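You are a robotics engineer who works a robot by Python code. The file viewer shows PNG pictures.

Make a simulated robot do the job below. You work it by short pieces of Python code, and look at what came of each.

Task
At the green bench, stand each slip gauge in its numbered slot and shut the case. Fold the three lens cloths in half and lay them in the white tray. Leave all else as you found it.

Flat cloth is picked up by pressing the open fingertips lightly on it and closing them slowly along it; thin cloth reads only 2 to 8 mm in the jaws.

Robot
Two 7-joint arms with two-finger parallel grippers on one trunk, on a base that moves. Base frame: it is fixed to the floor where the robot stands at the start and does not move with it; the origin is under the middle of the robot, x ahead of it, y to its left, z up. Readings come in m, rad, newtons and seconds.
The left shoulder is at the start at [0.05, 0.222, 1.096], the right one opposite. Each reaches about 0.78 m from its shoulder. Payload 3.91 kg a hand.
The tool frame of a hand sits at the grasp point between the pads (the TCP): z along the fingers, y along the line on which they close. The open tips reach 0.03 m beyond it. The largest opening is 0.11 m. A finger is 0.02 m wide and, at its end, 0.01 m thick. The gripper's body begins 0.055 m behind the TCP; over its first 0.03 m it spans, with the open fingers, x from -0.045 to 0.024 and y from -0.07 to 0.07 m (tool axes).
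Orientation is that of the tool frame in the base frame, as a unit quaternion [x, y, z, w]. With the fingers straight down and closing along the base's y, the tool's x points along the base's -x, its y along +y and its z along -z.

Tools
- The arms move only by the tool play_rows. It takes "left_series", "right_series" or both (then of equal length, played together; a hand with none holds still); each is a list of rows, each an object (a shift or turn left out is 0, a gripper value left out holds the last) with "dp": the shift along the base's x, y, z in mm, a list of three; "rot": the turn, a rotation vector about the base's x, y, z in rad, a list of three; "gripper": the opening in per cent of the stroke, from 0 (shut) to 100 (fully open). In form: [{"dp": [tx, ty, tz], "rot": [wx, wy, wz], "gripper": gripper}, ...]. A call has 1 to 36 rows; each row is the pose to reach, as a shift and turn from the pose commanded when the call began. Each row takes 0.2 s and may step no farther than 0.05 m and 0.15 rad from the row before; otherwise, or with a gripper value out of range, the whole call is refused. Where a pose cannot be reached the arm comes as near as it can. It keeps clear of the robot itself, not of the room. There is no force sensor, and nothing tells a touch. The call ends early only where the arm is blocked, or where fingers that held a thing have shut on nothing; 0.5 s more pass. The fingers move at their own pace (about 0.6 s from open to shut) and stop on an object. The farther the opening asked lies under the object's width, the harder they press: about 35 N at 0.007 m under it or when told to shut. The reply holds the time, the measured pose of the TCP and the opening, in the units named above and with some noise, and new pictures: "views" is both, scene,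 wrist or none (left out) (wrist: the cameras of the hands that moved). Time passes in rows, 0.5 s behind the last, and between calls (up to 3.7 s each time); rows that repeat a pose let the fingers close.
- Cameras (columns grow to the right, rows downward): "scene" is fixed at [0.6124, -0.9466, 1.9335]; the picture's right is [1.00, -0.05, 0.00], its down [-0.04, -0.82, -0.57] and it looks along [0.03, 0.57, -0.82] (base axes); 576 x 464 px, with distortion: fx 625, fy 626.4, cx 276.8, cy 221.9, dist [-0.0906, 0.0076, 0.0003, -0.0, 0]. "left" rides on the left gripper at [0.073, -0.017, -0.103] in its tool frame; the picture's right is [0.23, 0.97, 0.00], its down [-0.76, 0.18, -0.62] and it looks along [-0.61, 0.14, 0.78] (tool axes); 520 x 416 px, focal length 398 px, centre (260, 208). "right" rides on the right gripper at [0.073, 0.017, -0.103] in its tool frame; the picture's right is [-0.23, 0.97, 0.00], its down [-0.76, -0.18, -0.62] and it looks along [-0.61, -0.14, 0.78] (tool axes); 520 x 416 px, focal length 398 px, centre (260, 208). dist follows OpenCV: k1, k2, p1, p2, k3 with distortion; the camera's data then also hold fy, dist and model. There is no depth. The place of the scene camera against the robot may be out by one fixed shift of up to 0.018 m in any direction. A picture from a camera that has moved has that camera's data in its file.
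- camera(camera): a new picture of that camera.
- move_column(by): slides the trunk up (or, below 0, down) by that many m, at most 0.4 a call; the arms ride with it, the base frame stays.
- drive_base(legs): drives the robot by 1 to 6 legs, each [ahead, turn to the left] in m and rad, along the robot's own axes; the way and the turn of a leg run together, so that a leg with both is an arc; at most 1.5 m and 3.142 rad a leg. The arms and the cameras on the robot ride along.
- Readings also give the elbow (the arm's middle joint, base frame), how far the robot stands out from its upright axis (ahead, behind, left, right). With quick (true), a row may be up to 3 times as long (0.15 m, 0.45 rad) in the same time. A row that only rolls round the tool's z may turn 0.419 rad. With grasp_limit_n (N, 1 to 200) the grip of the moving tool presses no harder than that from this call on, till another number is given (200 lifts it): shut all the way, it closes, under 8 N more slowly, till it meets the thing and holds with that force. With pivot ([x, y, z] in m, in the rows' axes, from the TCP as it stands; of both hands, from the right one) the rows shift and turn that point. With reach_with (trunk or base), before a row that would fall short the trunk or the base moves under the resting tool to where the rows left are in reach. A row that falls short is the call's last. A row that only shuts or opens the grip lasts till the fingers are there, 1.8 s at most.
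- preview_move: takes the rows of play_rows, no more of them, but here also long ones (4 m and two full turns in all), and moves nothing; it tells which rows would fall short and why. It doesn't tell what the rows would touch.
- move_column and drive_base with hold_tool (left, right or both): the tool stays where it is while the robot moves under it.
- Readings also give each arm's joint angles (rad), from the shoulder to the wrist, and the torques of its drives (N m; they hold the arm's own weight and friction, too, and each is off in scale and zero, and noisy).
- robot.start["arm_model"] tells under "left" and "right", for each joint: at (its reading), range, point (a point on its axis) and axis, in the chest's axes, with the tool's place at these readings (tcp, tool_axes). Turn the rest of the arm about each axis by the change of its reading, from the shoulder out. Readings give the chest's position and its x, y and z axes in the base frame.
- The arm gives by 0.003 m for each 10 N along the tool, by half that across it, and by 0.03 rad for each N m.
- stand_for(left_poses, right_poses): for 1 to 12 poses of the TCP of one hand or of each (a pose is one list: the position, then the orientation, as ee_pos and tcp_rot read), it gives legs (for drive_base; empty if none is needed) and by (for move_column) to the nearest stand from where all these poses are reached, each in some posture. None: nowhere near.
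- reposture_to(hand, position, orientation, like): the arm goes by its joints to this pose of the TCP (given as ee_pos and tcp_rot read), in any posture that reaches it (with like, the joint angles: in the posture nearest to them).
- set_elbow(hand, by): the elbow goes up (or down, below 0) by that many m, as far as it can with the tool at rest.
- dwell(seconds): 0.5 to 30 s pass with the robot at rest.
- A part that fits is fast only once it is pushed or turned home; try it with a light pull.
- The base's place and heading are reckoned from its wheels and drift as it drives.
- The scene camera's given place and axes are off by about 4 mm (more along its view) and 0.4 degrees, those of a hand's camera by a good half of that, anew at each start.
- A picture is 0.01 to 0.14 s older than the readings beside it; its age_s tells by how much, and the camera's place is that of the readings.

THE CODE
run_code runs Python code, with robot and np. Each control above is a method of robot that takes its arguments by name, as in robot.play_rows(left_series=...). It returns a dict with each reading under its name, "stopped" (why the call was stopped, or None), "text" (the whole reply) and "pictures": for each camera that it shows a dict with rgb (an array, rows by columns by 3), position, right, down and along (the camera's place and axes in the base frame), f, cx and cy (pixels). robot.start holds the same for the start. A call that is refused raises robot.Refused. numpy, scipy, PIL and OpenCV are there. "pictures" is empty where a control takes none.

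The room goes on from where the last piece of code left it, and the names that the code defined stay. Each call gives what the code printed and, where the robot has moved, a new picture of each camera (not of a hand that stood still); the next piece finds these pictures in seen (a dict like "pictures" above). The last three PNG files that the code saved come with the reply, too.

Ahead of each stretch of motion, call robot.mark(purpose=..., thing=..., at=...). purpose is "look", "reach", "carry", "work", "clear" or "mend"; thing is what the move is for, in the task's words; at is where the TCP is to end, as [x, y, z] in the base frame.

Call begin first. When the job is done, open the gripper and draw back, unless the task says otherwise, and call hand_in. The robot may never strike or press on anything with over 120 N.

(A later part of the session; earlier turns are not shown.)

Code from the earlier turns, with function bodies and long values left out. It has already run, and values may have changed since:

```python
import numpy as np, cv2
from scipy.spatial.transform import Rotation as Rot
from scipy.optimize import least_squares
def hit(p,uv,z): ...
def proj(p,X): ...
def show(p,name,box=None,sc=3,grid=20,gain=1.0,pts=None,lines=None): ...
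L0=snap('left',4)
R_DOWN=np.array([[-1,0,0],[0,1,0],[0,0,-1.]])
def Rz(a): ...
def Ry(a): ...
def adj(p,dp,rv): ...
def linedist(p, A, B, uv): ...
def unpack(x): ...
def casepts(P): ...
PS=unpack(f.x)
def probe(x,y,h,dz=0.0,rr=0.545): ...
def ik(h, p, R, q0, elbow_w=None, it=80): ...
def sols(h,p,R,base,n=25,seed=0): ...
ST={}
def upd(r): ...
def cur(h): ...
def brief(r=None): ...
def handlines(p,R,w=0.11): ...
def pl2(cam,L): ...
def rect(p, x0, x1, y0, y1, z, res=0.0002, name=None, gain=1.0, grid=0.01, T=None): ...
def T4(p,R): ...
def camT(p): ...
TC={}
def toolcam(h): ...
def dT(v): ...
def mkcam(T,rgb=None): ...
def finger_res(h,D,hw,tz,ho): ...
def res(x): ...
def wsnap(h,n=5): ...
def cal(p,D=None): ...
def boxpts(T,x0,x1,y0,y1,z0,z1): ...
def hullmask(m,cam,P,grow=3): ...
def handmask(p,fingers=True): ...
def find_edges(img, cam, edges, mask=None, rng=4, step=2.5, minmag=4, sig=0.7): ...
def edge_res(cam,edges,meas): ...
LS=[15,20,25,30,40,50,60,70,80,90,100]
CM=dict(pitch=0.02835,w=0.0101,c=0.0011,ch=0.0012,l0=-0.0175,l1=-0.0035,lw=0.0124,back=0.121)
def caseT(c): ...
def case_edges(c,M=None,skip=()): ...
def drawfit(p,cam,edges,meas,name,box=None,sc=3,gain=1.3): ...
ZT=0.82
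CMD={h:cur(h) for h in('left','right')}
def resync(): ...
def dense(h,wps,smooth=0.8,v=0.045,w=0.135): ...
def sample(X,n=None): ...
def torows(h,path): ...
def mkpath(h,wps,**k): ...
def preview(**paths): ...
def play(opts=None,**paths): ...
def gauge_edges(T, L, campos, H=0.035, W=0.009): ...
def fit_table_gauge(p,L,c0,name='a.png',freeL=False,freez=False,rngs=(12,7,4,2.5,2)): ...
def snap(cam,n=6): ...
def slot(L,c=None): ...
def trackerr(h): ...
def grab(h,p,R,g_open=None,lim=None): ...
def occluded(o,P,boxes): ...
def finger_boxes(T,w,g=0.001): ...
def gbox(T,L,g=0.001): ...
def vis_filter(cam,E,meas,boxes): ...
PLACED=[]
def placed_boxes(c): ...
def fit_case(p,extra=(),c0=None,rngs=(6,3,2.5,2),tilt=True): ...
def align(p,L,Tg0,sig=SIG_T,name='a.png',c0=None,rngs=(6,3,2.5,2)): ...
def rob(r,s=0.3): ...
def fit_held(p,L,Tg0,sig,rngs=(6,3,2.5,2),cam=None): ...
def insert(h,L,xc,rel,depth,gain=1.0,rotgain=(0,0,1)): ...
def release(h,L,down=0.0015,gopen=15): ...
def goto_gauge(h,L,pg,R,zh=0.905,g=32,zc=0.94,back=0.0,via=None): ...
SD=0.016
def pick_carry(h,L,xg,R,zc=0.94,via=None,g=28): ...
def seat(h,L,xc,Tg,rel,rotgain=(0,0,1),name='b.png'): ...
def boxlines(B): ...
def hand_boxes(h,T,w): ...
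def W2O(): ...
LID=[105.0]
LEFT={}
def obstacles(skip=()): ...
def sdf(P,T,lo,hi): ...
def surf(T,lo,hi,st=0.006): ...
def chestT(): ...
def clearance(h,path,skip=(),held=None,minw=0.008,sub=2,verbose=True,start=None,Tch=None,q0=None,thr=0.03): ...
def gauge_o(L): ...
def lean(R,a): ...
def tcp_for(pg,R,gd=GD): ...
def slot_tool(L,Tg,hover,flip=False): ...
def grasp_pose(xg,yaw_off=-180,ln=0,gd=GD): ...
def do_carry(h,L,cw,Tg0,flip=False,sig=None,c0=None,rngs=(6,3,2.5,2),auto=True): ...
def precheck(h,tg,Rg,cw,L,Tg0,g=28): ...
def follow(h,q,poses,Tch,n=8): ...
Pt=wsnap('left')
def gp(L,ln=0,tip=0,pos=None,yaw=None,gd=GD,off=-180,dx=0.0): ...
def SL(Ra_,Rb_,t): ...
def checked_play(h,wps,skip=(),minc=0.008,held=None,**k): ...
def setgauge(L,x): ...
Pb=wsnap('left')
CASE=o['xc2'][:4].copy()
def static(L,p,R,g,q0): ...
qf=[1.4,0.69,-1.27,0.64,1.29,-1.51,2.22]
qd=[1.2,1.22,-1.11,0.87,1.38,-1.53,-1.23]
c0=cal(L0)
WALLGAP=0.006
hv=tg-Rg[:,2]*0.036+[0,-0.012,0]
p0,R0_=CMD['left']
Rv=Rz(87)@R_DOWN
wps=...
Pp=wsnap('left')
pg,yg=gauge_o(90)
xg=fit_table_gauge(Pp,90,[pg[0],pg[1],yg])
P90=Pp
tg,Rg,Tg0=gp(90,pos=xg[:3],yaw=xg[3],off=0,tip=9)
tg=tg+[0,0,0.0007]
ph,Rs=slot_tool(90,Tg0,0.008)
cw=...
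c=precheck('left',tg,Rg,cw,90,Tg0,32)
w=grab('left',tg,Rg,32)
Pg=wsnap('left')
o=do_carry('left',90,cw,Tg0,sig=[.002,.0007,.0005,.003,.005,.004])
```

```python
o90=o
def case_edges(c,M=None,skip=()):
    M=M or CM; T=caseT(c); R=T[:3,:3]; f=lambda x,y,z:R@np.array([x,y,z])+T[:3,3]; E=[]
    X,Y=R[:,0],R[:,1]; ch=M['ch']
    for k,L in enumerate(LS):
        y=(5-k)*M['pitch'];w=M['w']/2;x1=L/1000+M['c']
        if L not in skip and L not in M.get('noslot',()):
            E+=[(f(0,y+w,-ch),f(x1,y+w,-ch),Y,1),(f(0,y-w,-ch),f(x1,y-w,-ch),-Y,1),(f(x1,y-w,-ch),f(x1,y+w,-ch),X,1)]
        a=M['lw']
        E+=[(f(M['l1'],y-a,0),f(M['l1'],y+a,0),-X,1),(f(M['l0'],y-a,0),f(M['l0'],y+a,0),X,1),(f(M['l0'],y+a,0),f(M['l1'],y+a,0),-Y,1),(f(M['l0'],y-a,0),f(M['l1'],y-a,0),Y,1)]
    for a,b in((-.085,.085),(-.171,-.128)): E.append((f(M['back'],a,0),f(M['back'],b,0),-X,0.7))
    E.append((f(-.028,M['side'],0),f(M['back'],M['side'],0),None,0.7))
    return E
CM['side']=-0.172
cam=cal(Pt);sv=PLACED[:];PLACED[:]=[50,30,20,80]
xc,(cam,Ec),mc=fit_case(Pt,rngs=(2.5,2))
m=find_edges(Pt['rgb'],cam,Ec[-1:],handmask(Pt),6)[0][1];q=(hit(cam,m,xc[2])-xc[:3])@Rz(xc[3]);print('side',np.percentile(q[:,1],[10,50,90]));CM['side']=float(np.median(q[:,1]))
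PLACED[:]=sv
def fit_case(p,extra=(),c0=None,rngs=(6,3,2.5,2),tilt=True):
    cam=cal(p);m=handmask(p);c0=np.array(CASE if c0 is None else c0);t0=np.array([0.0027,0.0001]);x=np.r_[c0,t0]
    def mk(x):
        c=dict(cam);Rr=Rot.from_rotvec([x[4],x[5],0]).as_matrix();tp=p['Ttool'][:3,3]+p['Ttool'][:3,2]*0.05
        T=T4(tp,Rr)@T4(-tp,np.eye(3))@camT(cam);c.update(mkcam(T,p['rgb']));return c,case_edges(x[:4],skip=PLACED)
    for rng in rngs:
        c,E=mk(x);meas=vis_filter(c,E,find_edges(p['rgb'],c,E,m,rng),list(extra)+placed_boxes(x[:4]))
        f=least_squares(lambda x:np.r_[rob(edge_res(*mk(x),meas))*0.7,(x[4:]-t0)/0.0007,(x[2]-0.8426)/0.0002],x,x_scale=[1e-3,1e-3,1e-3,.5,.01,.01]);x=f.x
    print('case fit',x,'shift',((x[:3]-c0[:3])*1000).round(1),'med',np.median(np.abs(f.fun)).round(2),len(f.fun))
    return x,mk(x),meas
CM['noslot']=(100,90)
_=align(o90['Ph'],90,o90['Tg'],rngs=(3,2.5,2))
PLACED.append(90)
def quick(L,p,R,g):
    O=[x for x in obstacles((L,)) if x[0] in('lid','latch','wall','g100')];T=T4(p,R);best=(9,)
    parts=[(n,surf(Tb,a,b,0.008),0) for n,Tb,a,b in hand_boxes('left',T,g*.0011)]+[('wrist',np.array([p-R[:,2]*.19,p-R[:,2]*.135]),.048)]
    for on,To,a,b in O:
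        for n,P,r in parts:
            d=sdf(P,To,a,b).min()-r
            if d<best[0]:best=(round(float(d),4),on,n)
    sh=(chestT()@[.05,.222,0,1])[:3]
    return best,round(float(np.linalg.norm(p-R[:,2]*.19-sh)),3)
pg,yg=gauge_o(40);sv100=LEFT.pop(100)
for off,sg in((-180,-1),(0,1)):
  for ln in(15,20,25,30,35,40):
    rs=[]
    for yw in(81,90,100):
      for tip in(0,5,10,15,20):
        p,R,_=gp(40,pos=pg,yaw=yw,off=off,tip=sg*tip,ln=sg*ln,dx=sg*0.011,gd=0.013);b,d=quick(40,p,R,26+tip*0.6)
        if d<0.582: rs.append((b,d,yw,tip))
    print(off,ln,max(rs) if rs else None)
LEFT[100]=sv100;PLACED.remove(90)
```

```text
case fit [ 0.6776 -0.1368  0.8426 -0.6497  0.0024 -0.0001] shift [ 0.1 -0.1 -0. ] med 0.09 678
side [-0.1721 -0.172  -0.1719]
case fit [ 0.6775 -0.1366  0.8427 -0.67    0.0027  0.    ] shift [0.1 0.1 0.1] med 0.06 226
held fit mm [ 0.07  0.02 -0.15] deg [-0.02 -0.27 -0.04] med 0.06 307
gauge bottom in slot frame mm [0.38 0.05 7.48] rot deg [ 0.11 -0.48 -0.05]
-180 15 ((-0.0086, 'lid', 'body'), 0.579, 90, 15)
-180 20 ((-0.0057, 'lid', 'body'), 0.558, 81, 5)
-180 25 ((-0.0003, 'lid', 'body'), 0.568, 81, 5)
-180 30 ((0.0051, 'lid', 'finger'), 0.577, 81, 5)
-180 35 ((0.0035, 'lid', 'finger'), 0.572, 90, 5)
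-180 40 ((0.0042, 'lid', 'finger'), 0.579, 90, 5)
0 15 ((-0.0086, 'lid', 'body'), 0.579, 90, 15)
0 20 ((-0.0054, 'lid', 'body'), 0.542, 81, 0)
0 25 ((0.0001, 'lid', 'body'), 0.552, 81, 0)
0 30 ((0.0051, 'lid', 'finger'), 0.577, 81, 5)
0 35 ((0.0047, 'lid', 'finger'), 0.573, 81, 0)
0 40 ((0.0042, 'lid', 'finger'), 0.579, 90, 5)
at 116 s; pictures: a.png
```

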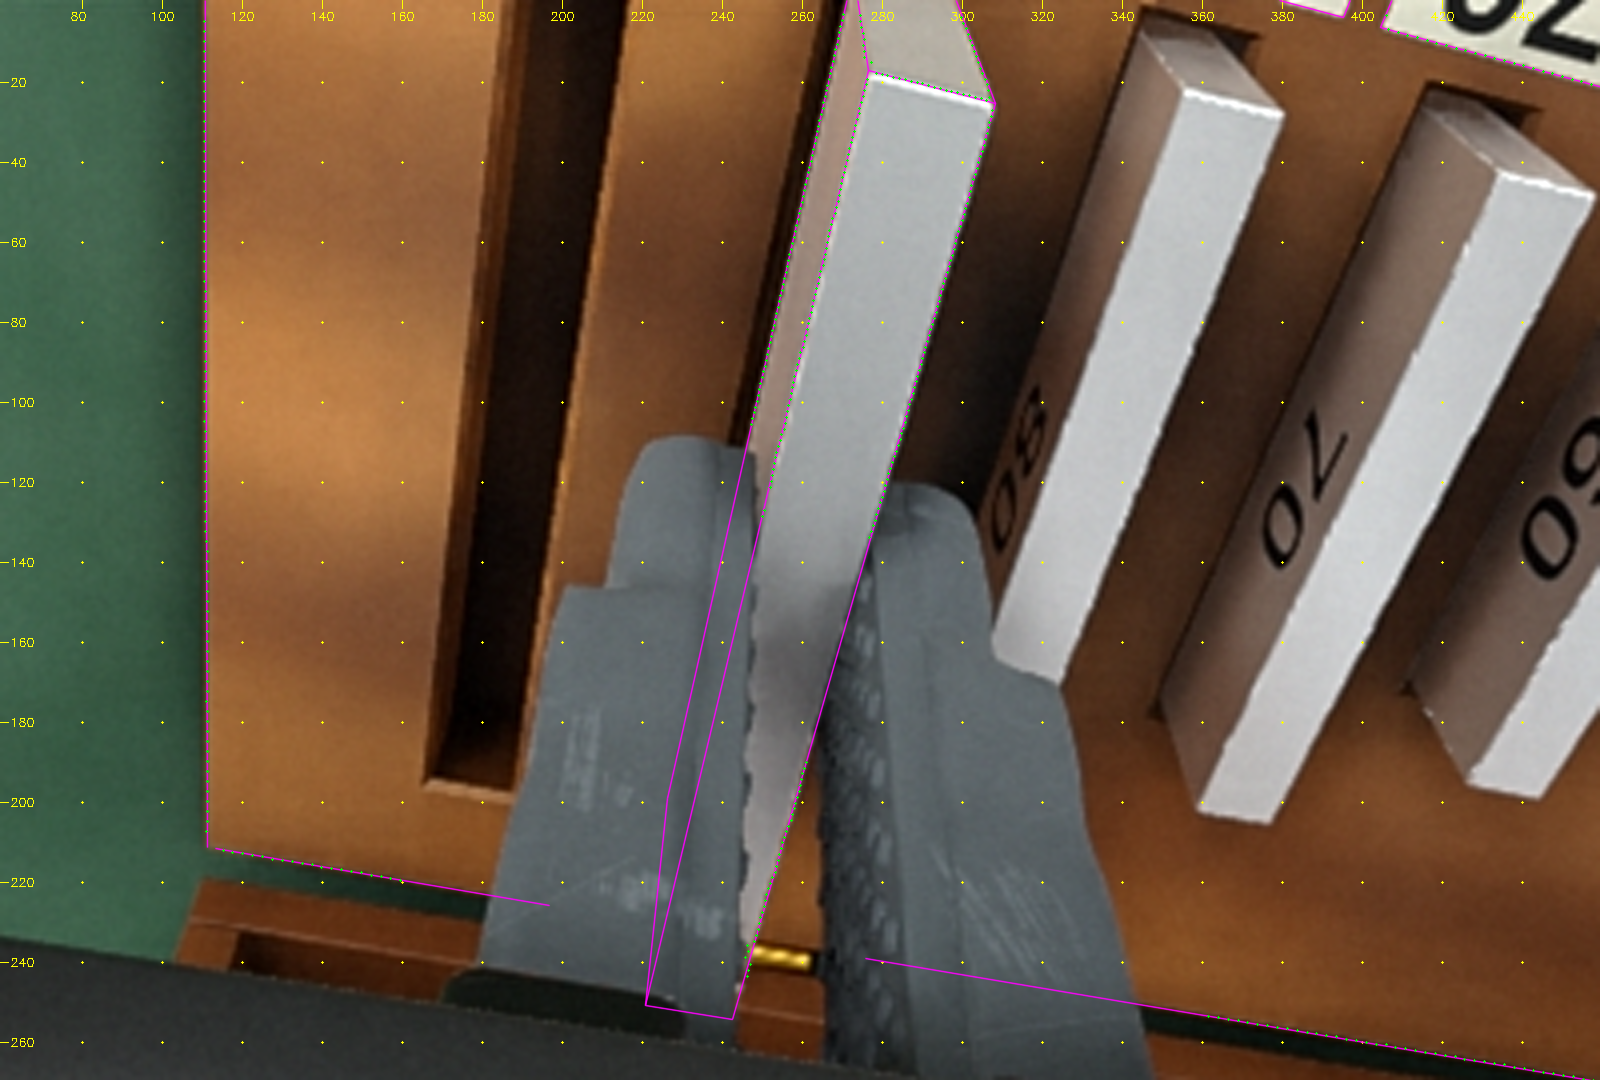

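```python
CASE=np.array([0.6775,-0.1367,0.8426,-0.65])
LP=dict(Lx=0.1485,Ly=0.344,hx=0.1200,tl=0.0289,gap=0.0022,hc=0.0226)
def lidT(a=None): return caseT(CASE)@T4([LP['hx'],0,0],Ry(LID[0] if a is None else a))
def obstacles(skip=()):
    A=W2O();Lx,Ly=LP['Lx'],LP['Ly'];O=[]
    O.append(('case',caseT(CASE),[CM['back']-Lx,-Ly/2,-LP['hc']],[CM['back'],Ly/2,0]))
    Tl=lidT()
    O.append(('lid',Tl,[-Lx-LP['gap'],-Ly/2,0],[-LP['gap'],Ly/2,LP['tl']]))
    O.append(('latch',Tl,[-Lx-LP['gap']-.016,-.02,.008],[-Lx,.02,.02]))
    Tt=A@T4([PS['tx'],PS['ty'],ZT],Rz(PS['tyaw']))
    O.append(('bench',Tt,[0,-1.25,-.04],[PS['td'],0,0])); O.append(('wall',Tt,[PS['td']+WALLGAP,-2,-1],[1,2,2]))
    for L,T in LEFT.items():
        if L not in skip and L not in PLACED: O.append(('g%d'%L,)+gbox(A@T,L,0))
    for L in PLACED:
        if L not in skip: O.append(('p%d'%L,)+gbox(slot(L)@T4([0,0,.035-SD],np.eye(3)),L,0))
    return [o for o in O if o[0] not in skip]
def seg_lines(cam,L,n=12):
    out=[]
    for a,b in L:
        P=a+np.linspace(0,1,n+1)[:,None]*(b-a);ok=(P-cam['position'])@cam['along']>0.03
        uv=proj(cam,P);out+=[(uv[i],uv[i+1]) for i in range(n) if ok[i] and ok[i+1]]
    return out
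O={x[0]:x for x in obstacles()}
show(P90,'a.png',(330,0,520,300),4,gain=2.0,lines=seg_lines(cal(P90),boxlines([O['lid'],O['latch']])))
show(Pb,'b.png',(0,20,200,240),5,gain=1.6,lines=seg_lines(cal(Pb),boxlines([O['lid'],O['case'],O['g40']])))
Sn=adj(snap('scene',6),PS['dp'],PS['rv']);Ai=np.linalg.inv(W2O())
show(Sn,'c.png',(320,90,420,280),6,gain=1.4,lines=pl2(Sn,boxlines([(x[0],Ai@x[1],x[2],x[3]) for x in(O['lid'],O['latch'])])))
```

```text
at 116 s; pictures: a.png, b.png, c.png
```

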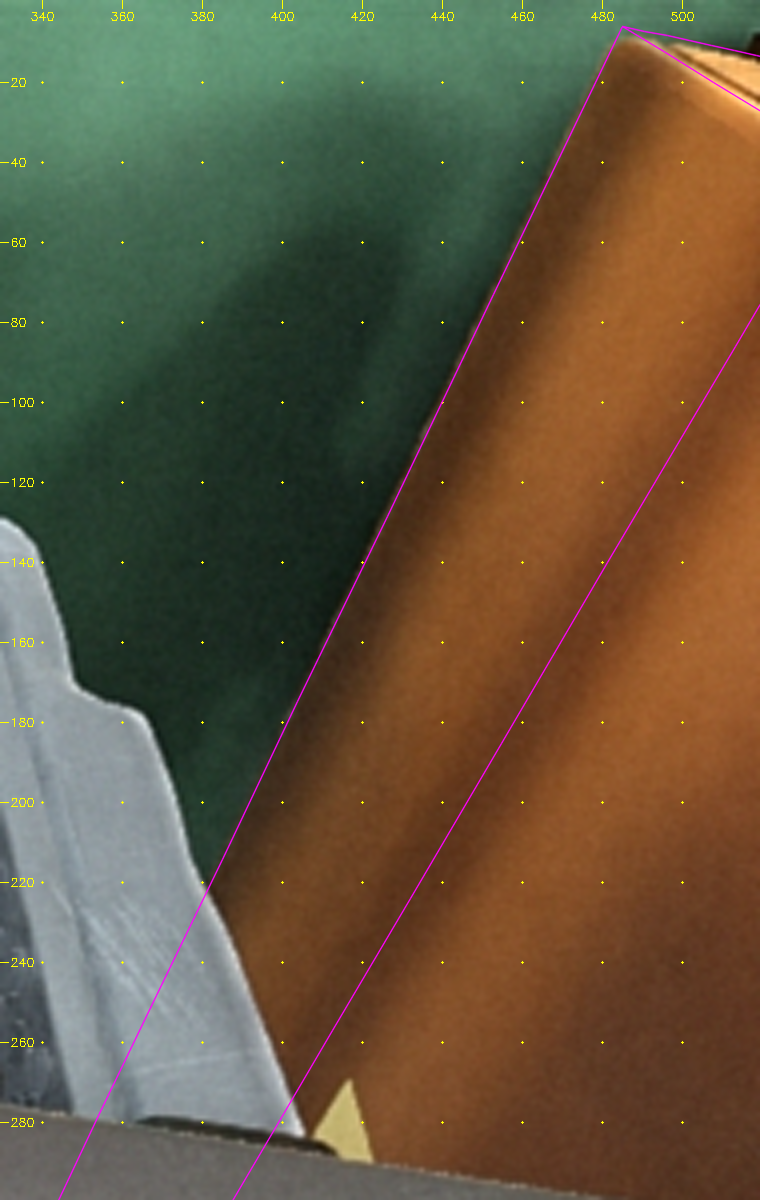

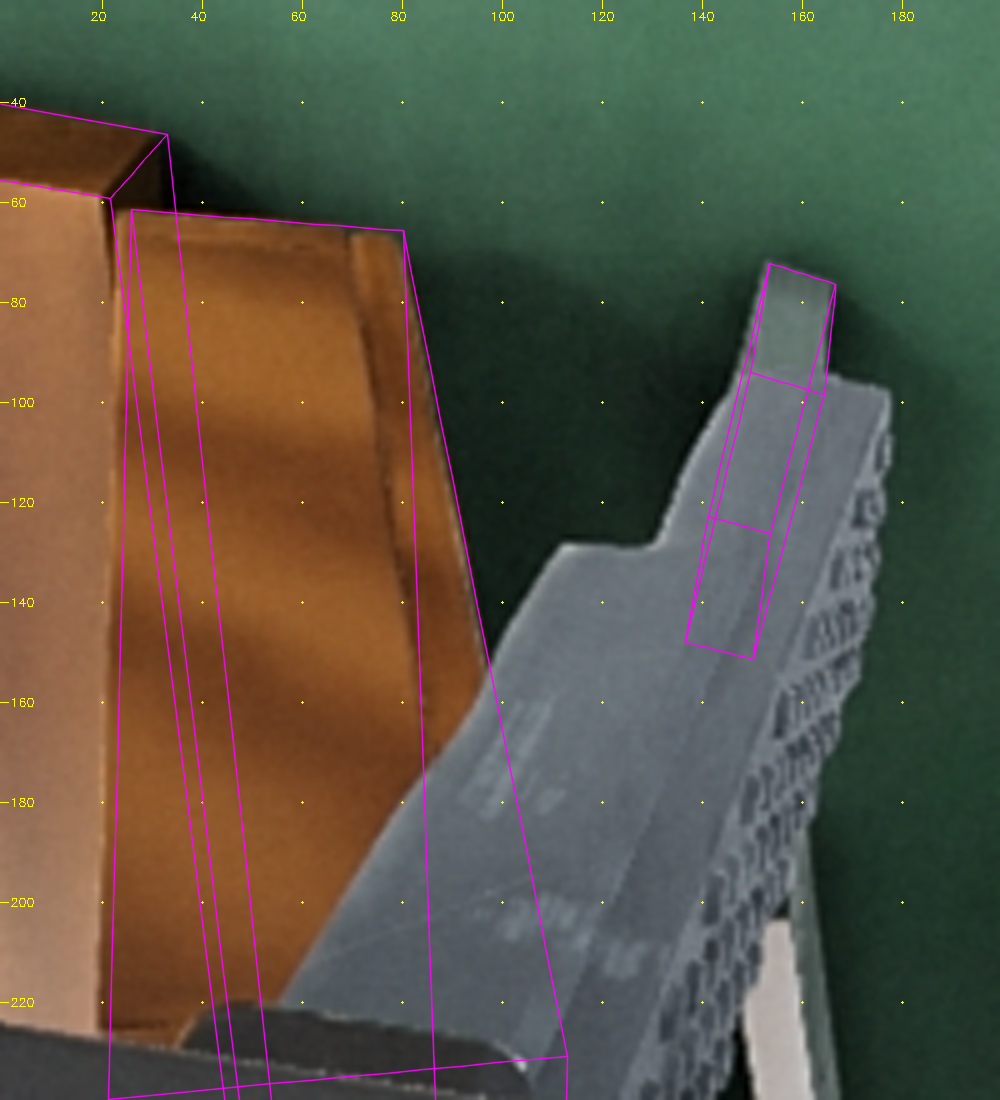

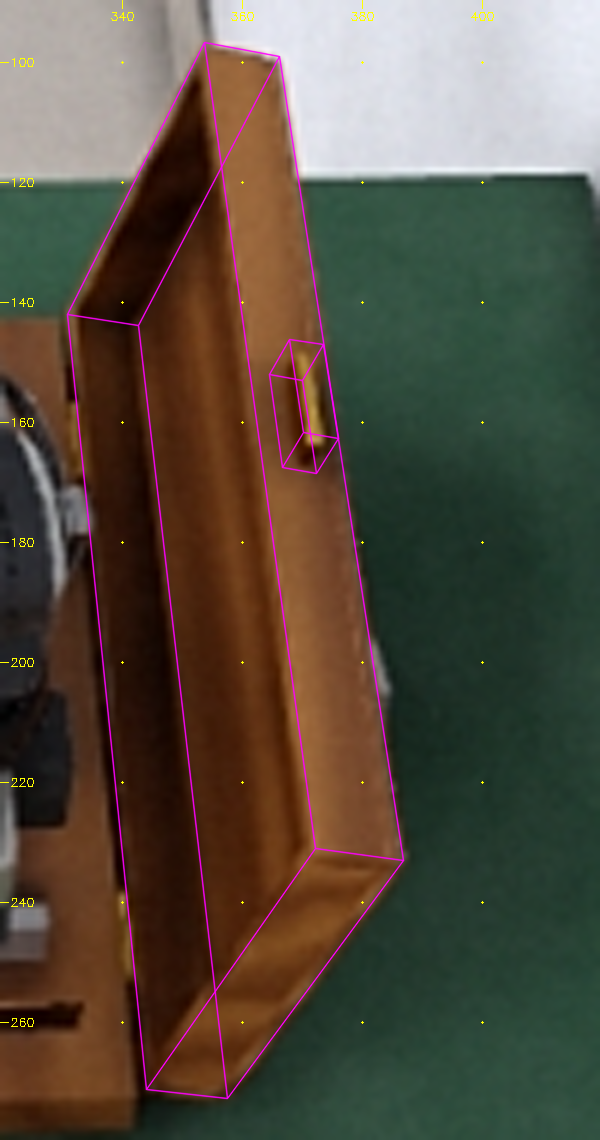

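```python
release('left',90,down=0.001)
pg,yg=gauge_o(100)
tg,Rg,Tg0=gp(100,pos=pg,yaw=96,off=0,tip=18);hv=tg-Rg[:,2]*0.034+[0,-0.012,0];print(tg,Rg[:,2])
p0,R0_=CMD['left'];R9=gp(90,pos=pg,yaw=90,off=0,tip=10)[1]
wps=[(np.r_[p0[:2],0.922],R0_,15,0.7),([0.73,-0.335,0.942],SL(R0_,Rv,0.4),32),([0.79,-0.395,0.94],SL(R0_,Rv,0.85),32),([0.895,-0.39,0.93],Rv,32),([0.932,-0.335,0.918],SL(Rv,R9,0.45),32),([0.924,-0.24,0.908],R9,34),(hv+[0.005,-0.03,0.003],SL(R9,Rg,0.8),35),(hv,Rg,35,0.7)]
robot.mark(purpose='reach',thing='slip gauge 100',at=tg.tolist())
checked_play('left',wps,skip=(90,),minc=0.004)
Pp=wsnap('left');pg,yg=gauge_o(100)
xg=fit_table_gauge(Pp,100,[pg[0],pg[1],yg],rngs=(5,3,2,2))
_=fit_table_gauge(Pp,100,[xg[0],xg[1],xg[3]],name=None,freeL=True,rngs=(3,2))
```

```text
left rows 2 at [ 0.7212 -0.2501  0.8778] err mm [-0.1  0.1 -0.3] rot mrad [-0. -2.  2.] w 0.0164 q [1.187, 1.37, -1.239, 2.035, 1.484, -1.564, 1.353] elb [0.642, 0.028, 1.071]
[ 0.9015 -0.1057  0.8676] [-0.3073 -0.0323 -0.9511]
clear: {'case': (10, 'finger', 0), 'lid': (11, 'body', 21), 'latch': (22, 'body', 20), 'wall': (3, 'wrist', 20), 'g100': (22, 'finger', 21), 'p80': (6, 'finger', 0)} ik err 0.0000 margin 0.10 q [ 1.4   1.03 -1.21  0.56  1.44 -1.91  1.92] elbow [ 0.685 -0.066  1.073]
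Traceback (most recent call last):
  File "code52", line 8, in <module>
    checked_play('left',wps,skip=(90,),minc=0.004)
    ~~~~~~~~~~~~^^^^^^^^^^^^^^^^^^^^^^^^^^^^^^^^^^
  File "code36", line 12, in checked_play
    assert not bad,bad
           ^^^^^^^
AssertionError: {'wall': (np.float64(0.002920006207849088), 'wrist', 20)}
at 117 s; pictures: scene, left
```

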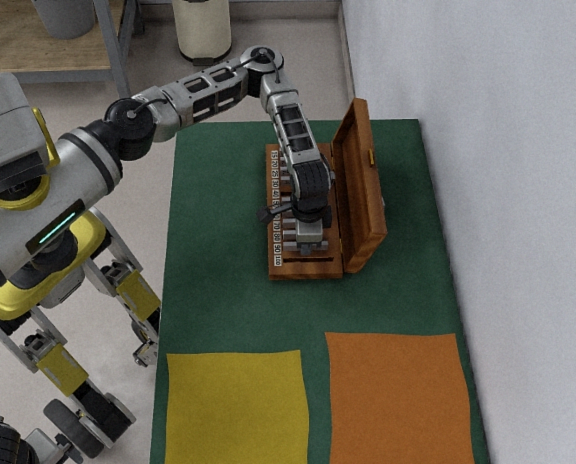

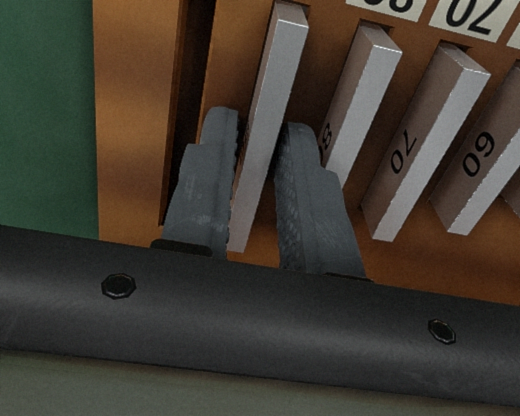

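```python
tg,Rg,Tg0=gp(100,pos=pg,yaw=96,off=0,tip=17.5);hv=tg-Rg[:,2]*0.026+[0,-0.012,0]
wps=[(np.r_[p0[:2],0.922],R0_,15,0.7),([0.73,-0.335,0.942],SL(R0_,Rv,0.4),32),([0.79,-0.395,0.94],SL(R0_,Rv,0.85),32),([0.895,-0.39,0.93],Rv,32),([0.932,-0.335,0.918],SL(Rv,R9,0.45),32),([0.924,-0.24,0.906],R9,34),(hv+[0.006,-0.035,0.004],SL(R9,Rg,0.7),35),(hv,Rg,35,0.7)]
checked_play('left',wps,skip=(90,),minc=0.004)
Pp=wsnap('left');pg,yg=gauge_o(100)
xg=fit_table_gauge(Pp,100,[pg[0],pg[1],yg],rngs=(5,3,2,2))
_=fit_table_gauge(Pp,100,[xg[0],xg[1],xg[3]],name=None,freeL=True,rngs=(3,2))
```

```text
clear: {'case': (10, 'finger', 0), 'lid': (10, 'body', 21), 'latch': (21, 'body', 20), 'wall': (8, 'wrist', 21), 'g100': (15, 'finger', 21), 'p80': (6, 'finger', 0)} ik err 0.0000 margin 0.12 q [ 1.37  1.06 -1.2   0.63  1.47 -1.89  1.95] elbow [ 0.682 -0.057  1.069]
left rows 22 at [ 0.909  -0.117   0.8927] err mm [ 0.1 -0.1  0.2] rot mrad [-1.  2.  1.] w 0.0385 q [1.37, 1.056, -1.206, 0.618, 1.473, -1.885, 1.95] elb [0.682, -0.0581, 1.07]
gauge fit [  0.8863  -0.1071   0.855   99.6961 100.    ] shift mm [ 0.2  0.2 -0. ] med res 0.23 507
gauge fit [ 0.8864 -0.1078  0.855  99.623  98.485 ] shift mm [ 0.1 -0.7 -0. ] med res 0.19 512
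at 121 s; pictures: scene, left, a.png
```

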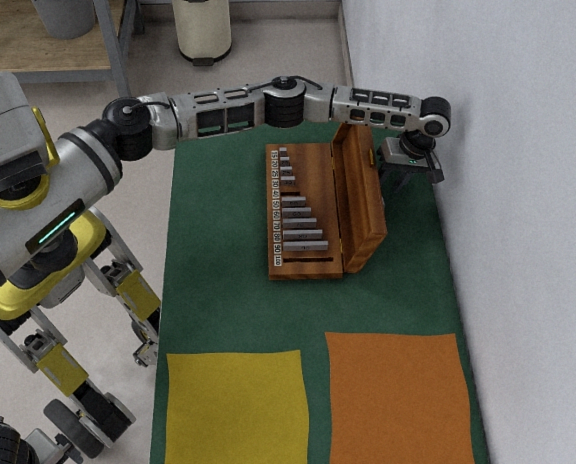

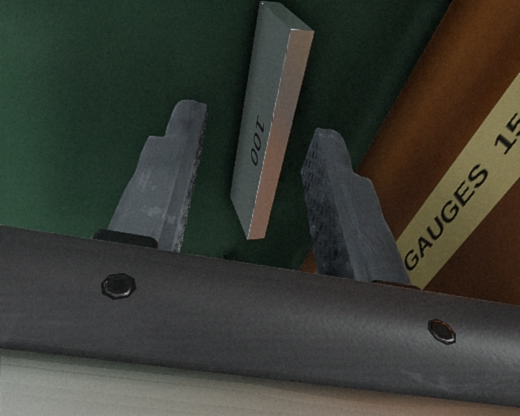

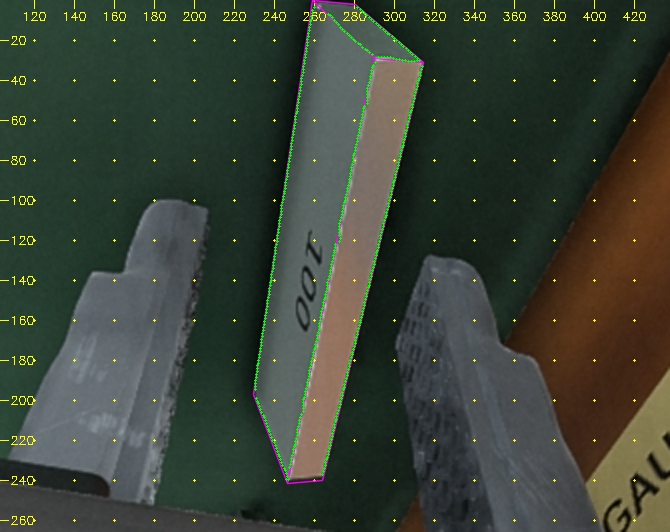

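```python
P100=Pp
tg,Rg,Tg0=gp(100,pos=xg[:3]-[0,0.0003,0],yaw=97,off=0,tip=17.5,dx=-0.003);tg=tg+[0,0,0.001]
ph,Rs=slot_tool(100,Tg0,0.008)
cw=[(tg-Rg[:,2]*0.02+[0.0,-0.004,0],Rg,0,0.6),([0.917,-0.17,0.898],SL(R9,Rg,0.5),0),([0.924,-0.24,0.906],R9,0),([0.934,-0.335,0.918],SL(Rv,R9,0.45),0),([0.895,-0.40,0.93],Rv,0),([0.79,-0.41,0.94],SL(Rv,Rs,0.15),0),([0.725,-0.35,0.942],SL(Rv,Rs,0.7),0),(ph+[0,-0.008,0.04],Rs,0),(ph,Rs,0,0.6)]
c=precheck('left',tg,Rg,cw,100,Tg0,35);assert c>0.005
p=tg-trackerr('left')*[1,1,0]
play(left=mkpath('left',[(p,Rg,35,0.6)],smooth=0.5)+[(p,Rg,22),(p,Rg,0)])
Pg=wsnap('left');Tg1,Tt,Eg,mg=fit_held(Pg,100,Tg0,[.002,.0007,.001,.003,.005,.004])
drawfit(Pg,cal(Pg),Eg,mg,'a.png',(160,0,400,280),4,1.6)
```

```text
clear: {'lid': (8, 'body', 0), 'latch': (22, 'body', 0), 'bench': (11, 'finger', 0), 'wall': (10, 'wrist', 0)} ik err 0.0000 margin 0.14 q [ 1.28  1.11 -1.19  0.7   1.52 -1.83  1.98] elbow [ 0.676 -0.042  1.06 ]
clear: {'case': (8, 'held', 22), 'lid': (8, 'body', 0), 'latch': (21, 'body', 1), 'bench': (3, 'held', 0), 'wall': (10, 'wrist', 1), 'p90': (13, 'finger', 22)} ik err 0.0000 margin 0.15 q [ 1.25  1.27 -1.21  1.99  1.5  -1.65  1.4 ] elbow [0.657 0.003 1.069]
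left rows 4 at [ 0.9014 -0.1083  0.8687] err mm [-0.   0.2  0. ] rot mrad [ 1.  2. -1.] w 0.0084 q [1.281, 1.103, -1.187, 0.689, 1.513, -1.833, 1.981] elb [0.676, -0.043, 1.06]
held fit mm [ 0.73  0.17 -0.15] deg [-0.25 -0.05 -0.13] med 0.1 307
at 123 s; pictures: scene, left, a.png
```

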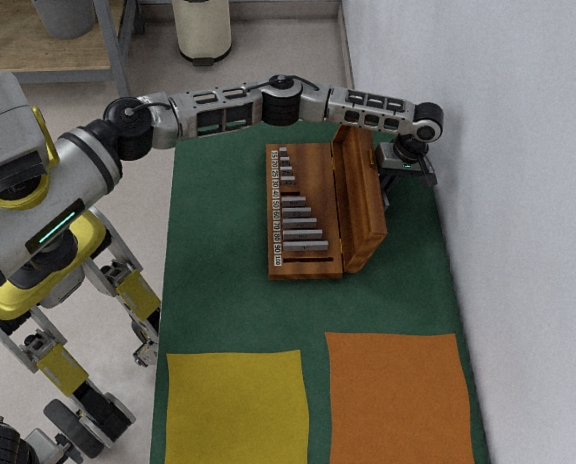

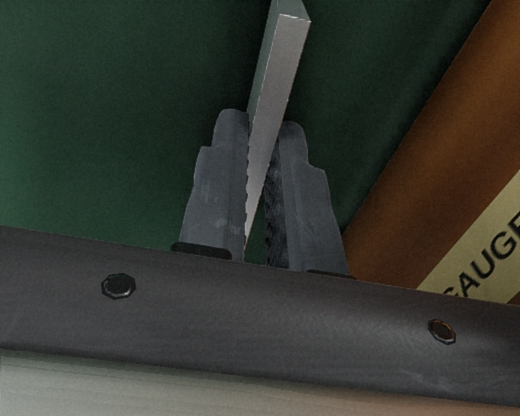

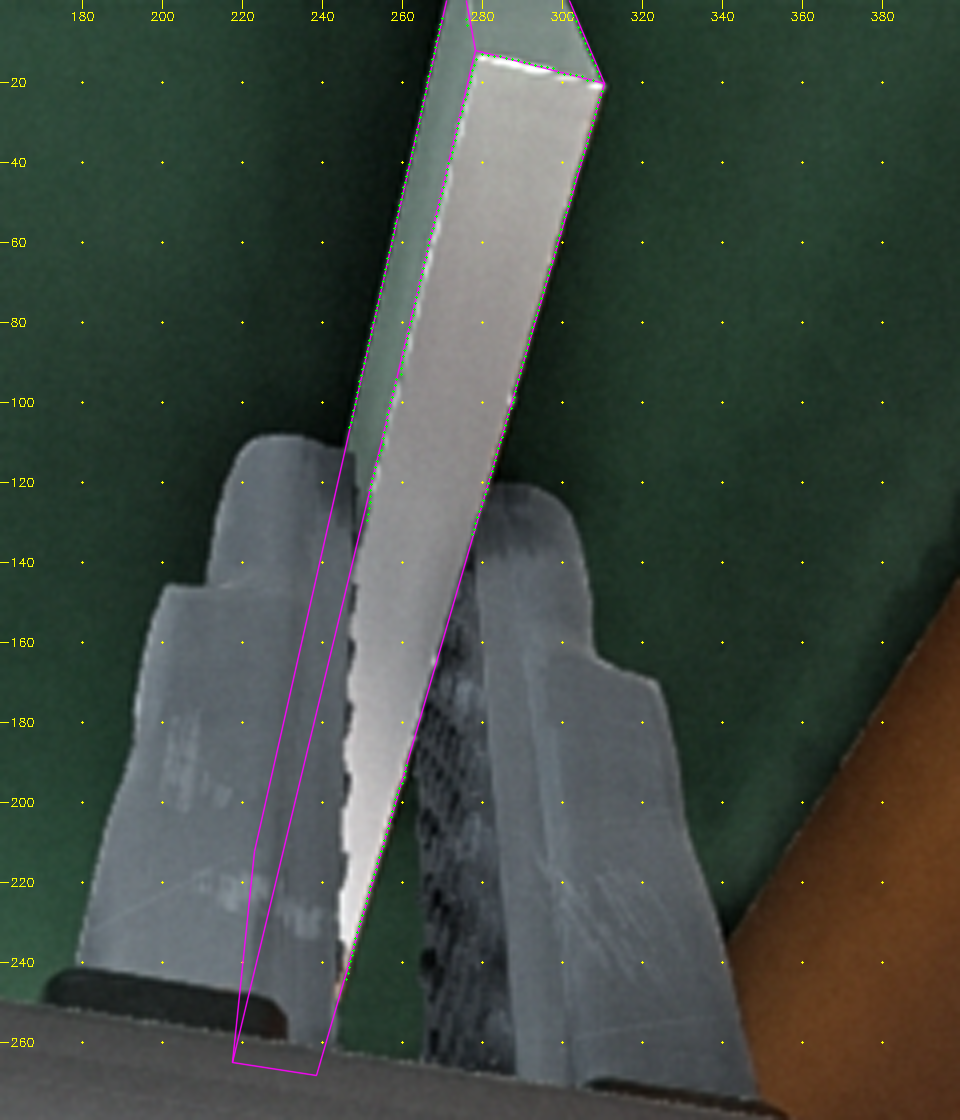

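```python
Tg0=Tg0@T4([0.0006,0,0],np.eye(3));ph,Rs=slot_tool(100,Tg0,0.008)
cw[-2]=(ph+[0,-0.008,0.04],Rs,0);cw[-1]=(ph,Rs,0,0.6)
o=do_carry('left',100,cw,Tg0,sig=[.002,.0007,.0004,.003,.005,.004],rngs=(4,3,2.5,2))
```

```text
left rows 23 at [ 0.7231 -0.2776  0.9007] err mm [ 0.3 -0.4  0.1] rot mrad [ 0. -0. -1.] w 0.0084 q [1.265, 1.274, -1.232, 1.99, 1.508, -1.648, 1.396] elb [0.657, 0.003, 1.07]
  (picture changed while standing: [0, 0, 0, 7232] )
case fit [ 0.6776 -0.1367  0.8426 -0.6586  0.0027  0.    ] shift [ 0.1  0.  -0. ] med 0.04 191
held fit mm [0.19 0.12 0.05] deg [-0.27 -0.01 -0.16] med 0.12 295
gauge bottom in slot frame mm [ 0.64 -0.42  8.14] rot deg [-0.1  -0.02 -0.17]
left rows 5 at [ 0.7227 -0.277   0.8775] err mm [ 0.5 -0.2  0.2] rot mrad [ 0. -0. -2.] w 0.0084 q [1.216, 1.274, -1.255, 1.988, 1.468, -1.588, 1.395] elb [0.656, 0.004, 1.064]
dtorque [-0.2  0.   0.1 -0.1  0.1 -0.1 -0.1]
case fit [ 0.6777 -0.1366  0.8426 -0.6894  0.0027  0.0001] shift [0.1 0.  0. ] med 0.05 176
bottom (as held before) mm [  0.2   0.2 -15.2]
at 130 s; pictures: scene, left, a.png, b.png
```

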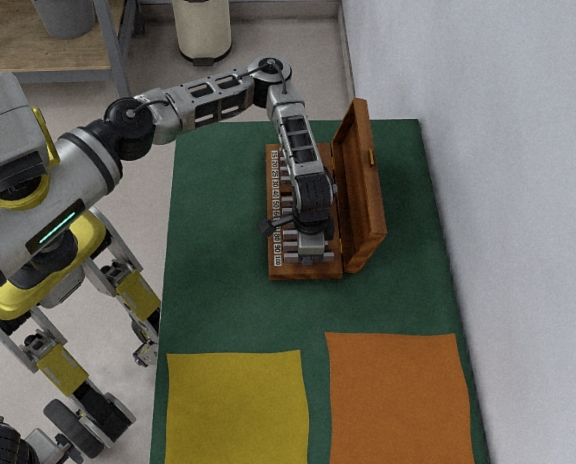

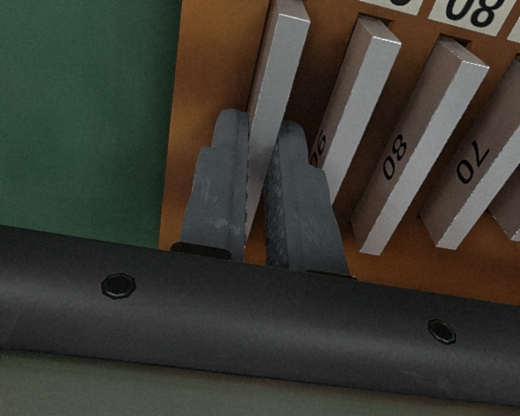

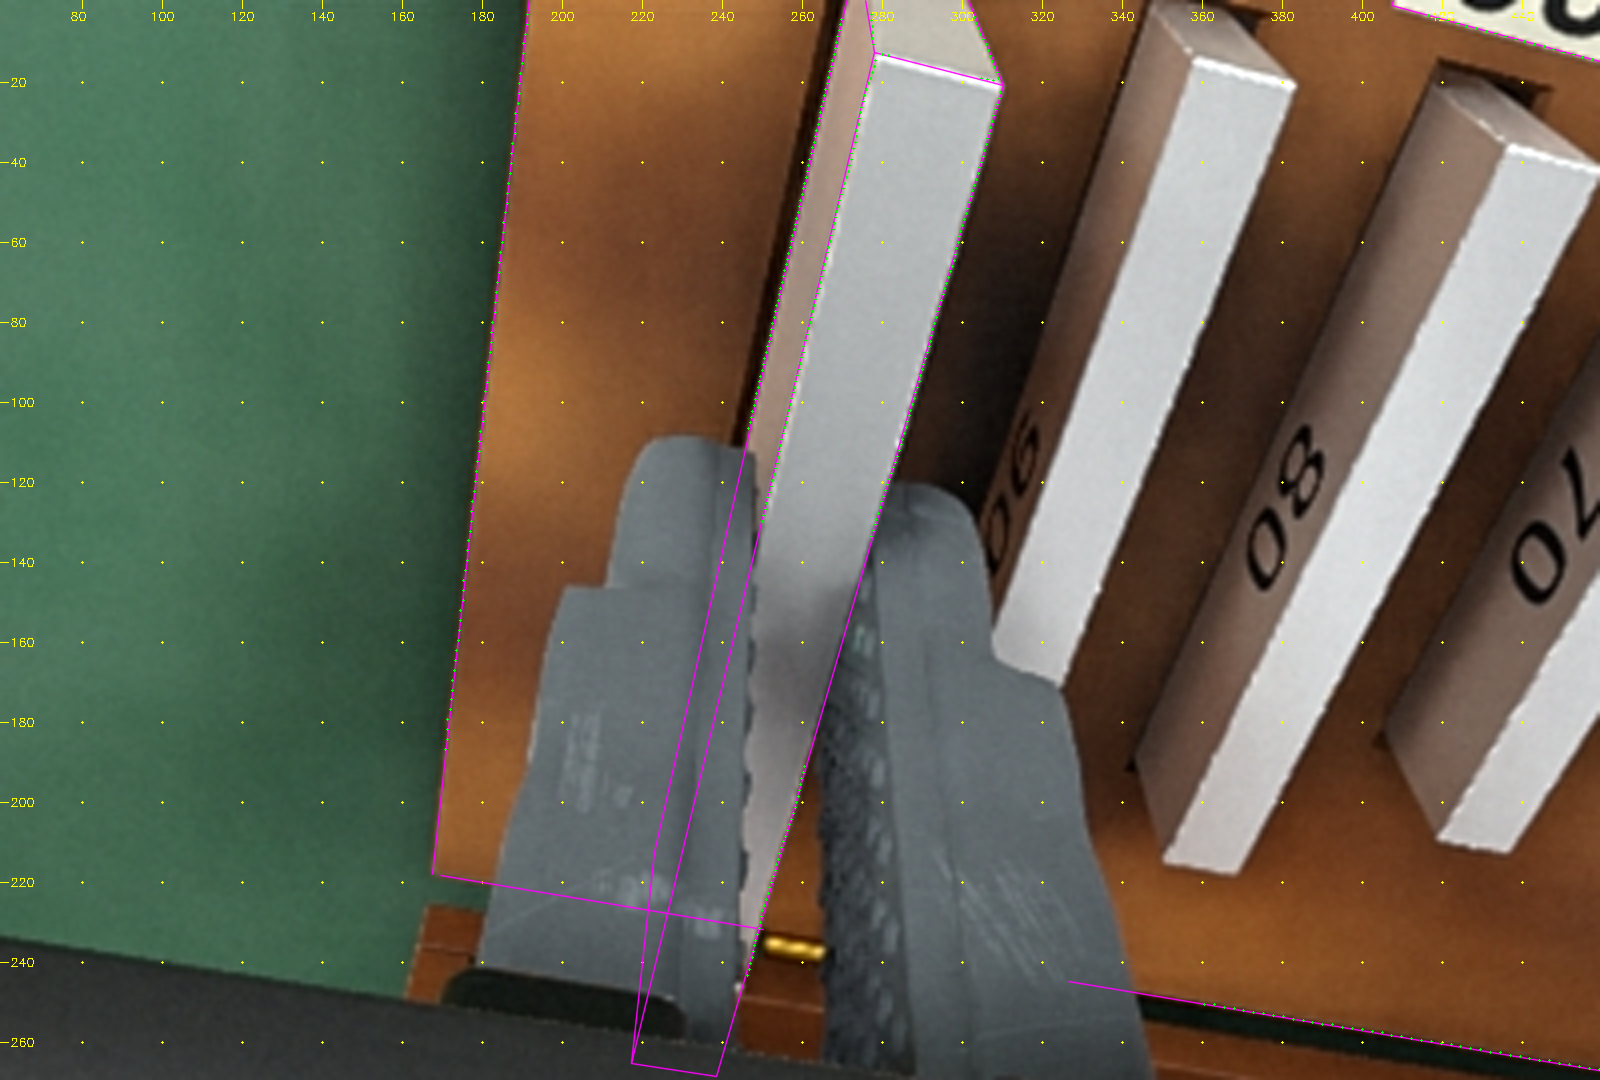

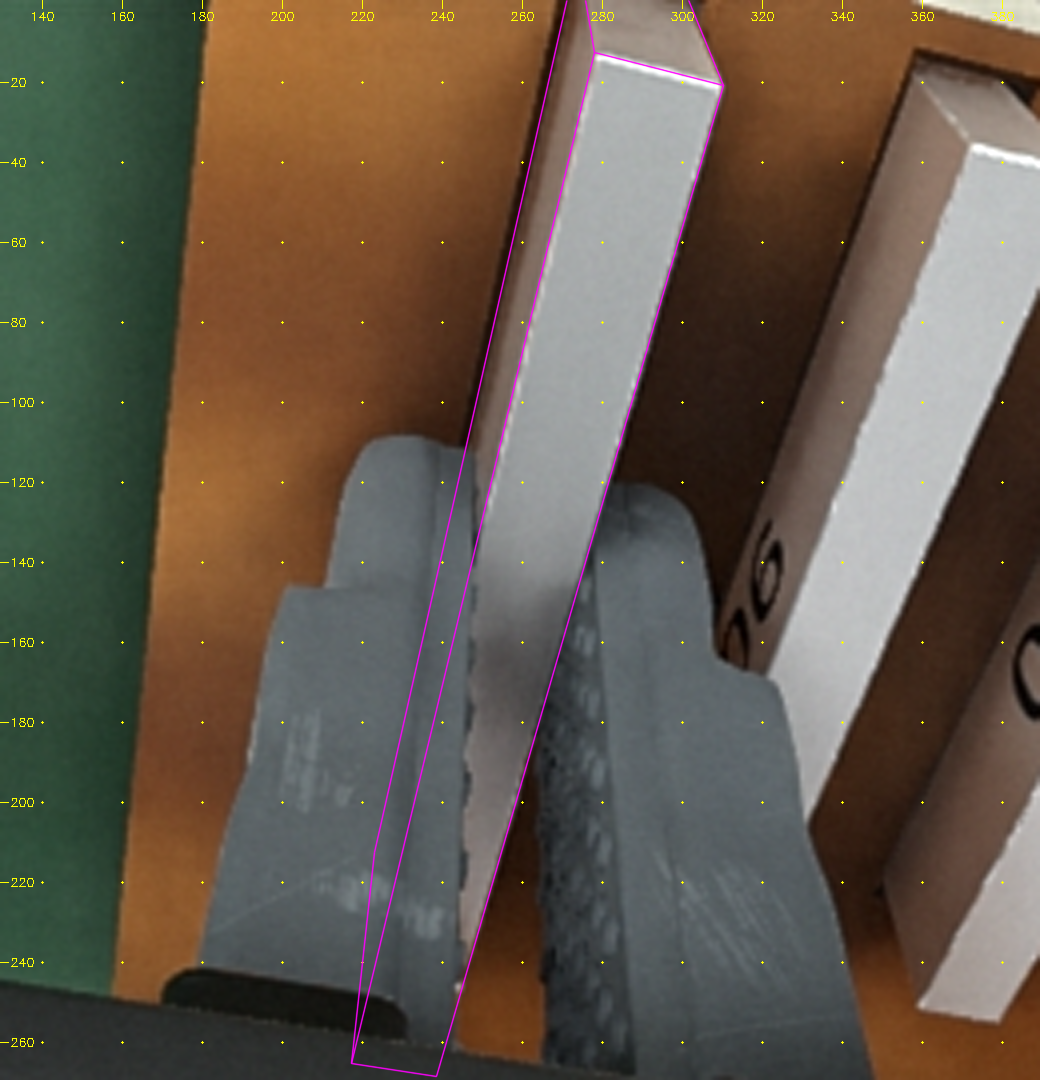

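```python
PLACED.append(100)
pg,yg=gauge_o(40);print(pg,yg)
for ln in(25,30,35):
    rs=[]
    for yw in(81,85,90):
      for tip in(0,3,6):
        p,R,Tg_=gp(40,pos=pg,yaw=yw,tip=-tip,ln=-ln,dx=-0.012,gd=0.013);b,d=quick(40,p,R,19+tip*0.9)
        rs.append((b,d,yw,tip))
    print(ln,sorted(rs)[::-1][:4])
    p,R,Tg_=gp(40,pos=pg,yaw=81,tip=-3,ln=-ln,dx=-0.012,gd=0.013);ph,Rs=slot_tool(40,Tg_,0.0)
    for dz,dh in((0,0),(0.07,0),(0.14,0),(0,12),(0,20)):
        Tch=chestT();Tch[2,3]+=dz;Tch[:3,:3]=Rz(dh)@Tch[:3,:3]
        q1=follow('left',np.array(qd),[(p,R)],chestT())[0][0]
        r_=follow('left',q1,[([0.75,0.08,0.94],SL(R,Rs,0.4)),(ph+[0,0,.04],Rs),(ph-[0,0,.016],Rs)],Tch)
        print('   ',dz,dh,'err %.3f mg %.2f'%(max(a[1] for a in r_[1:]),min(a[2] for a in r_[1:])),r_[-1][0].round(2),r_[-1][3].round(2))
PLACED.remove(100)
```

```text
[0.8719 0.0098 0.8549] 80.89075477725578
25 [((0.0006, 'lid', 'side'), 0.562, 81, 3), ((0.0003, 'lid', 'body'), 0.572, 81, 6), ((-0.0006, 'lid', 'side'), 0.557, 85, 3), ((-0.001, 'lid', 'body'), 0.567, 85, 6)]
    0 0 err 0.014 mg 0.00 [ 0.38  2.21 -1.01  2.51  0.93 -0.73  1.66] [0.52 0.08 1.25]
    0.07 0 err 0.021 mg 0.00 [-0.74  2.56 -0.67  2.45  2.86  0.67  0.13] [ 0.64 -0.12  1.33]
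    0.14 0 err 0.005 mg 0.00 [-1.14  2.56 -0.47  2.3   2.86  0.83  0.28] [ 0.68 -0.16  1.32]
    0 12 err 0.000 mg 0.05 [-0.16  2.1  -0.31  2.44  1.   -0.84  1.71] [0.53 0.1  1.24]
    0 20 err 0.000 mg 0.15 [ 0.72  1.37 -0.85  2.35  0.96 -1.46  1.29] [0.5  0.16 1.05]
30 [((0.0069, 'lid', 'body'), 0.581, 81, 6), ((0.0055, 'lid', 'body'), 0.575, 85, 6), ((0.0039, 'lid', 'side'), 0.572, 81, 3), ((0.0034, 'lid', 'finger'), 0.568, 90, 6)]
    0 0 err 0.028 mg 0.00 [ 0.53  2.14 -1.14  2.51  0.8  -0.8   1.68] [0.52 0.1  1.23]
    0.07 0 err 0.023 mg 0.00 [-0.82  2.56 -0.65  2.48  2.86  0.85  0.15] [ 0.65 -0.13  1.32]
    0.14 0 err 0.015 mg 0.00 [-1.14  2.56 -0.49  2.33  2.86  0.93  0.27] [ 0.68 -0.16  1.32]
    0 12 err 0.071 mg 0.00 [-0.44  2.56 -0.6   2.47  2.86  0.52 -0.1 ] [ 0.55 -0.01  1.31]
    0 20 err 0.000 mg 0.09 [ 0.43  1.34 -0.59  2.4   0.82 -1.48  1.3 ] [0.49 0.16 1.03]
35 [((0.0111, 'lid', 'finger'), 0.591, 81, 6), ((0.0087, 'lid', 'finger'), 0.584, 85, 6), ((0.0068, 'lid', 'side'), 0.582, 81, 3), ((0.0057, 'lid', 'finger'), 0.575, 90, 6)]
    0 0 err 0.058 mg 0.00 [-0.41  2.56 -0.85  2.51  2.86  0.63 -0.03] [ 0.59 -0.08  1.31]
    0.07 0 err 0.029 mg 0.00 [-0.91  2.56 -0.63  2.51  2.85  1.03  0.17] [ 0.66 -0.14  1.3 ]
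    0.14 0 err 0.019 mg 0.00 [-1.15  2.32 -0.43  2.33  2.86  1.09  0.03] [ 0.68 -0.1   1.3 ]
    0 12 err 0.065 mg 0.00 [-0.49  2.56 -0.59  2.51  2.86  0.68 -0.11] [ 0.56 -0.02  1.3 ]
    0 20 err 0.000 mg 0.03 [-0.63  2.02  0.2   2.45  0.72 -1.04  1.84] [0.52 0.13 1.19]
at 130 s; pictures: none, as the robot has not moved
```

```python
PLACED.append(100)
for ln in(30,33,36):
  for tip in(0,2,4):
    p,R,Tg_=gp(40,pos=pg,yaw=81,off=0,tip=tip,ln=ln,dx=0.011,gd=0.013);p=p+[0.001,0,0]
    ph,Rs=slot_tool(40,Tg_,-0.0155)
    b,q=clearance('left',[(ph,Rs,15)],skip=(40,),sub=1,verbose=False,start=(ph,Rs,15),q0=follow('left',np.array(ST['left_joint angles']),[(ph,Rs)],chestT())[0][0])
    print(ln,tip,quick(40,p,R,19+tip),'hover',quick(40,p+[0.004,0.004,0.028],R,20+tip),'place',{k:(round(float(v[0])*1000),v[1]) for k,v in b.items() if v[0]<0.03},q.round(2))
PLACED.remove(100)
```

```text
30 0 ((0.0051, 'lid', 'finger'), 0.563) hover ((0.0046, 'lid', 'finger'), 0.567) place {'case': (3, 'finger'), 'lid': (1, 'wrist'), 'latch': (4, 'wrist'), 'bench': (26, 'finger'), 'p50': (1, 'finger'), 'p30': (5, 'finger'), 'p25': (29, 'finger'), 'p60': (27, 'finger')} [ 1.11  1.6  -1.3   1.68  1.93 -1.76  0.78]
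30 2 ((0.006, 'lid', 'finger'), 0.569) hover ((0.0055, 'lid', 'finger'), 0.573) place {'case': (3, 'finger'), 'lid': (1, 'wrist'), 'latch': (4, 'wrist'), 'bench': (26, 'finger'), 'p50': (1, 'finger'), 'p30': (5, 'finger'), 'p25': (29, 'finger'), 'p60': (27, 'finger')} [ 1.11  1.6  -1.3   1.68  1.93 -1.76  0.78]
30 4 ((0.0064, 'lid', 'body'), 0.575) hover ((0.0064, 'lid', 'finger'), 0.579) place {'case': (3, 'finger'), 'lid': (1, 'wrist'), 'latch': (4, 'wrist'), 'bench': (26, 'finger'), 'p50': (1, 'finger'), 'p30': (5, 'finger'), 'p25': (29, 'finger'), 'p60': (27, 'finger')} [ 1.11  1.6  -1.3   1.68  1.93 -1.76  0.78]
33 0 ((0.0072, 'lid', 'finger'), 0.57) hover ((0.0051, 'lid', 'finger'), 0.573) place {'case': (3, 'finger'), 'lid': (-6, 'wrist'), 'latch': (-6, 'wrist'), 'bench': (26, 'finger'), 'p50': (1, 'finger'), 'p30': (5, 'finger'), 'p25': (29, 'finger'), 'p60': (27, 'finger')} [ 1.11  1.58 -1.3   1.63  1.96 -1.8   0.76]
33 2 ((0.0079, 'lid', 'finger'), 0.575) hover ((0.0059, 'lid', 'finger'), 0.578) place {'case': (3, 'finger'), 'lid': (-6, 'wrist'), 'latch': (-6, 'wrist'), 'bench': (26, 'finger'), 'p50': (1, 'finger'), 'p30': (5, 'finger'), 'p25': (29, 'finger'), 'p60': (27, 'finger')} [ 1.11  1.58 -1.3   1.63  1.96 -1.8   0.76]
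33 4 ((0.0087, 'lid', 'finger'), 0.581) hover ((0.0067, 'lid', 'finger'), 0.584) place {'case': (3, 'finger'), 'lid': (-6, 'wrist'), 'latch': (-6, 'wrist'), 'bench': (26, 'finger'), 'p50': (1, 'finger'), 'p30': (5, 'finger'), 'p25': (29, 'finger'), 'p60': (27, 'finger')} [ 1.11  1.58 -1.3   1.63  1.96 -1.8   0.76]
36 0 ((0.0087, 'lid', 'finger'), 0.576) hover ((0.0059, 'lid', 'finger'), 0.579) place {'case': (3, 'finger'), 'lid': (-14, 'wrist'), 'latch': (-16, 'wrist'), 'bench': (26, 'finger'), 'p50': (0, 'finger'), 'p30': (5, 'finger'), 'p25': (29, 'finger'), 'p60': (27, 'finger')} [ 1.1   1.55 -1.31  1.59  1.98 -1.84  0.75]
36 2 ((0.0096, 'lid', 'finger'), 0.581) hover ((0.0066, 'lid', 'finger'), 0.584) place {'case': (3, 'finger'), 'lid': (-14, 'wrist'), 'latch': (-16, 'wrist'), 'bench': (26, 'finger'), 'p50': (0, 'finger'), 'p30': (5, 'finger'), 'p25': (29, 'finger'), 'p60': (27, 'finger')} [ 1.1   1.55 -1.31  1.59  1.98 -1.84  0.75]
36 4 ((0.0106, 'lid', 'finger'), 0.587) hover ((0.0073, 'lid', 'finger'), 0.59) place {'case': (3, 'finger'), 'lid': (-14, 'wrist'), 'latch': (-16, 'wrist'), 'bench': (26, 'finger'), 'p50': (0, 'finger'), 'p30': (5, 'finger'), 'p25': (29, 'finger'), 'p60': (27, 'finger')} [ 1.1   1.55 -1.31  1.59  1.98 -1.84  0.75]
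at 130 s; pictures: none, as the robot has not moved
```

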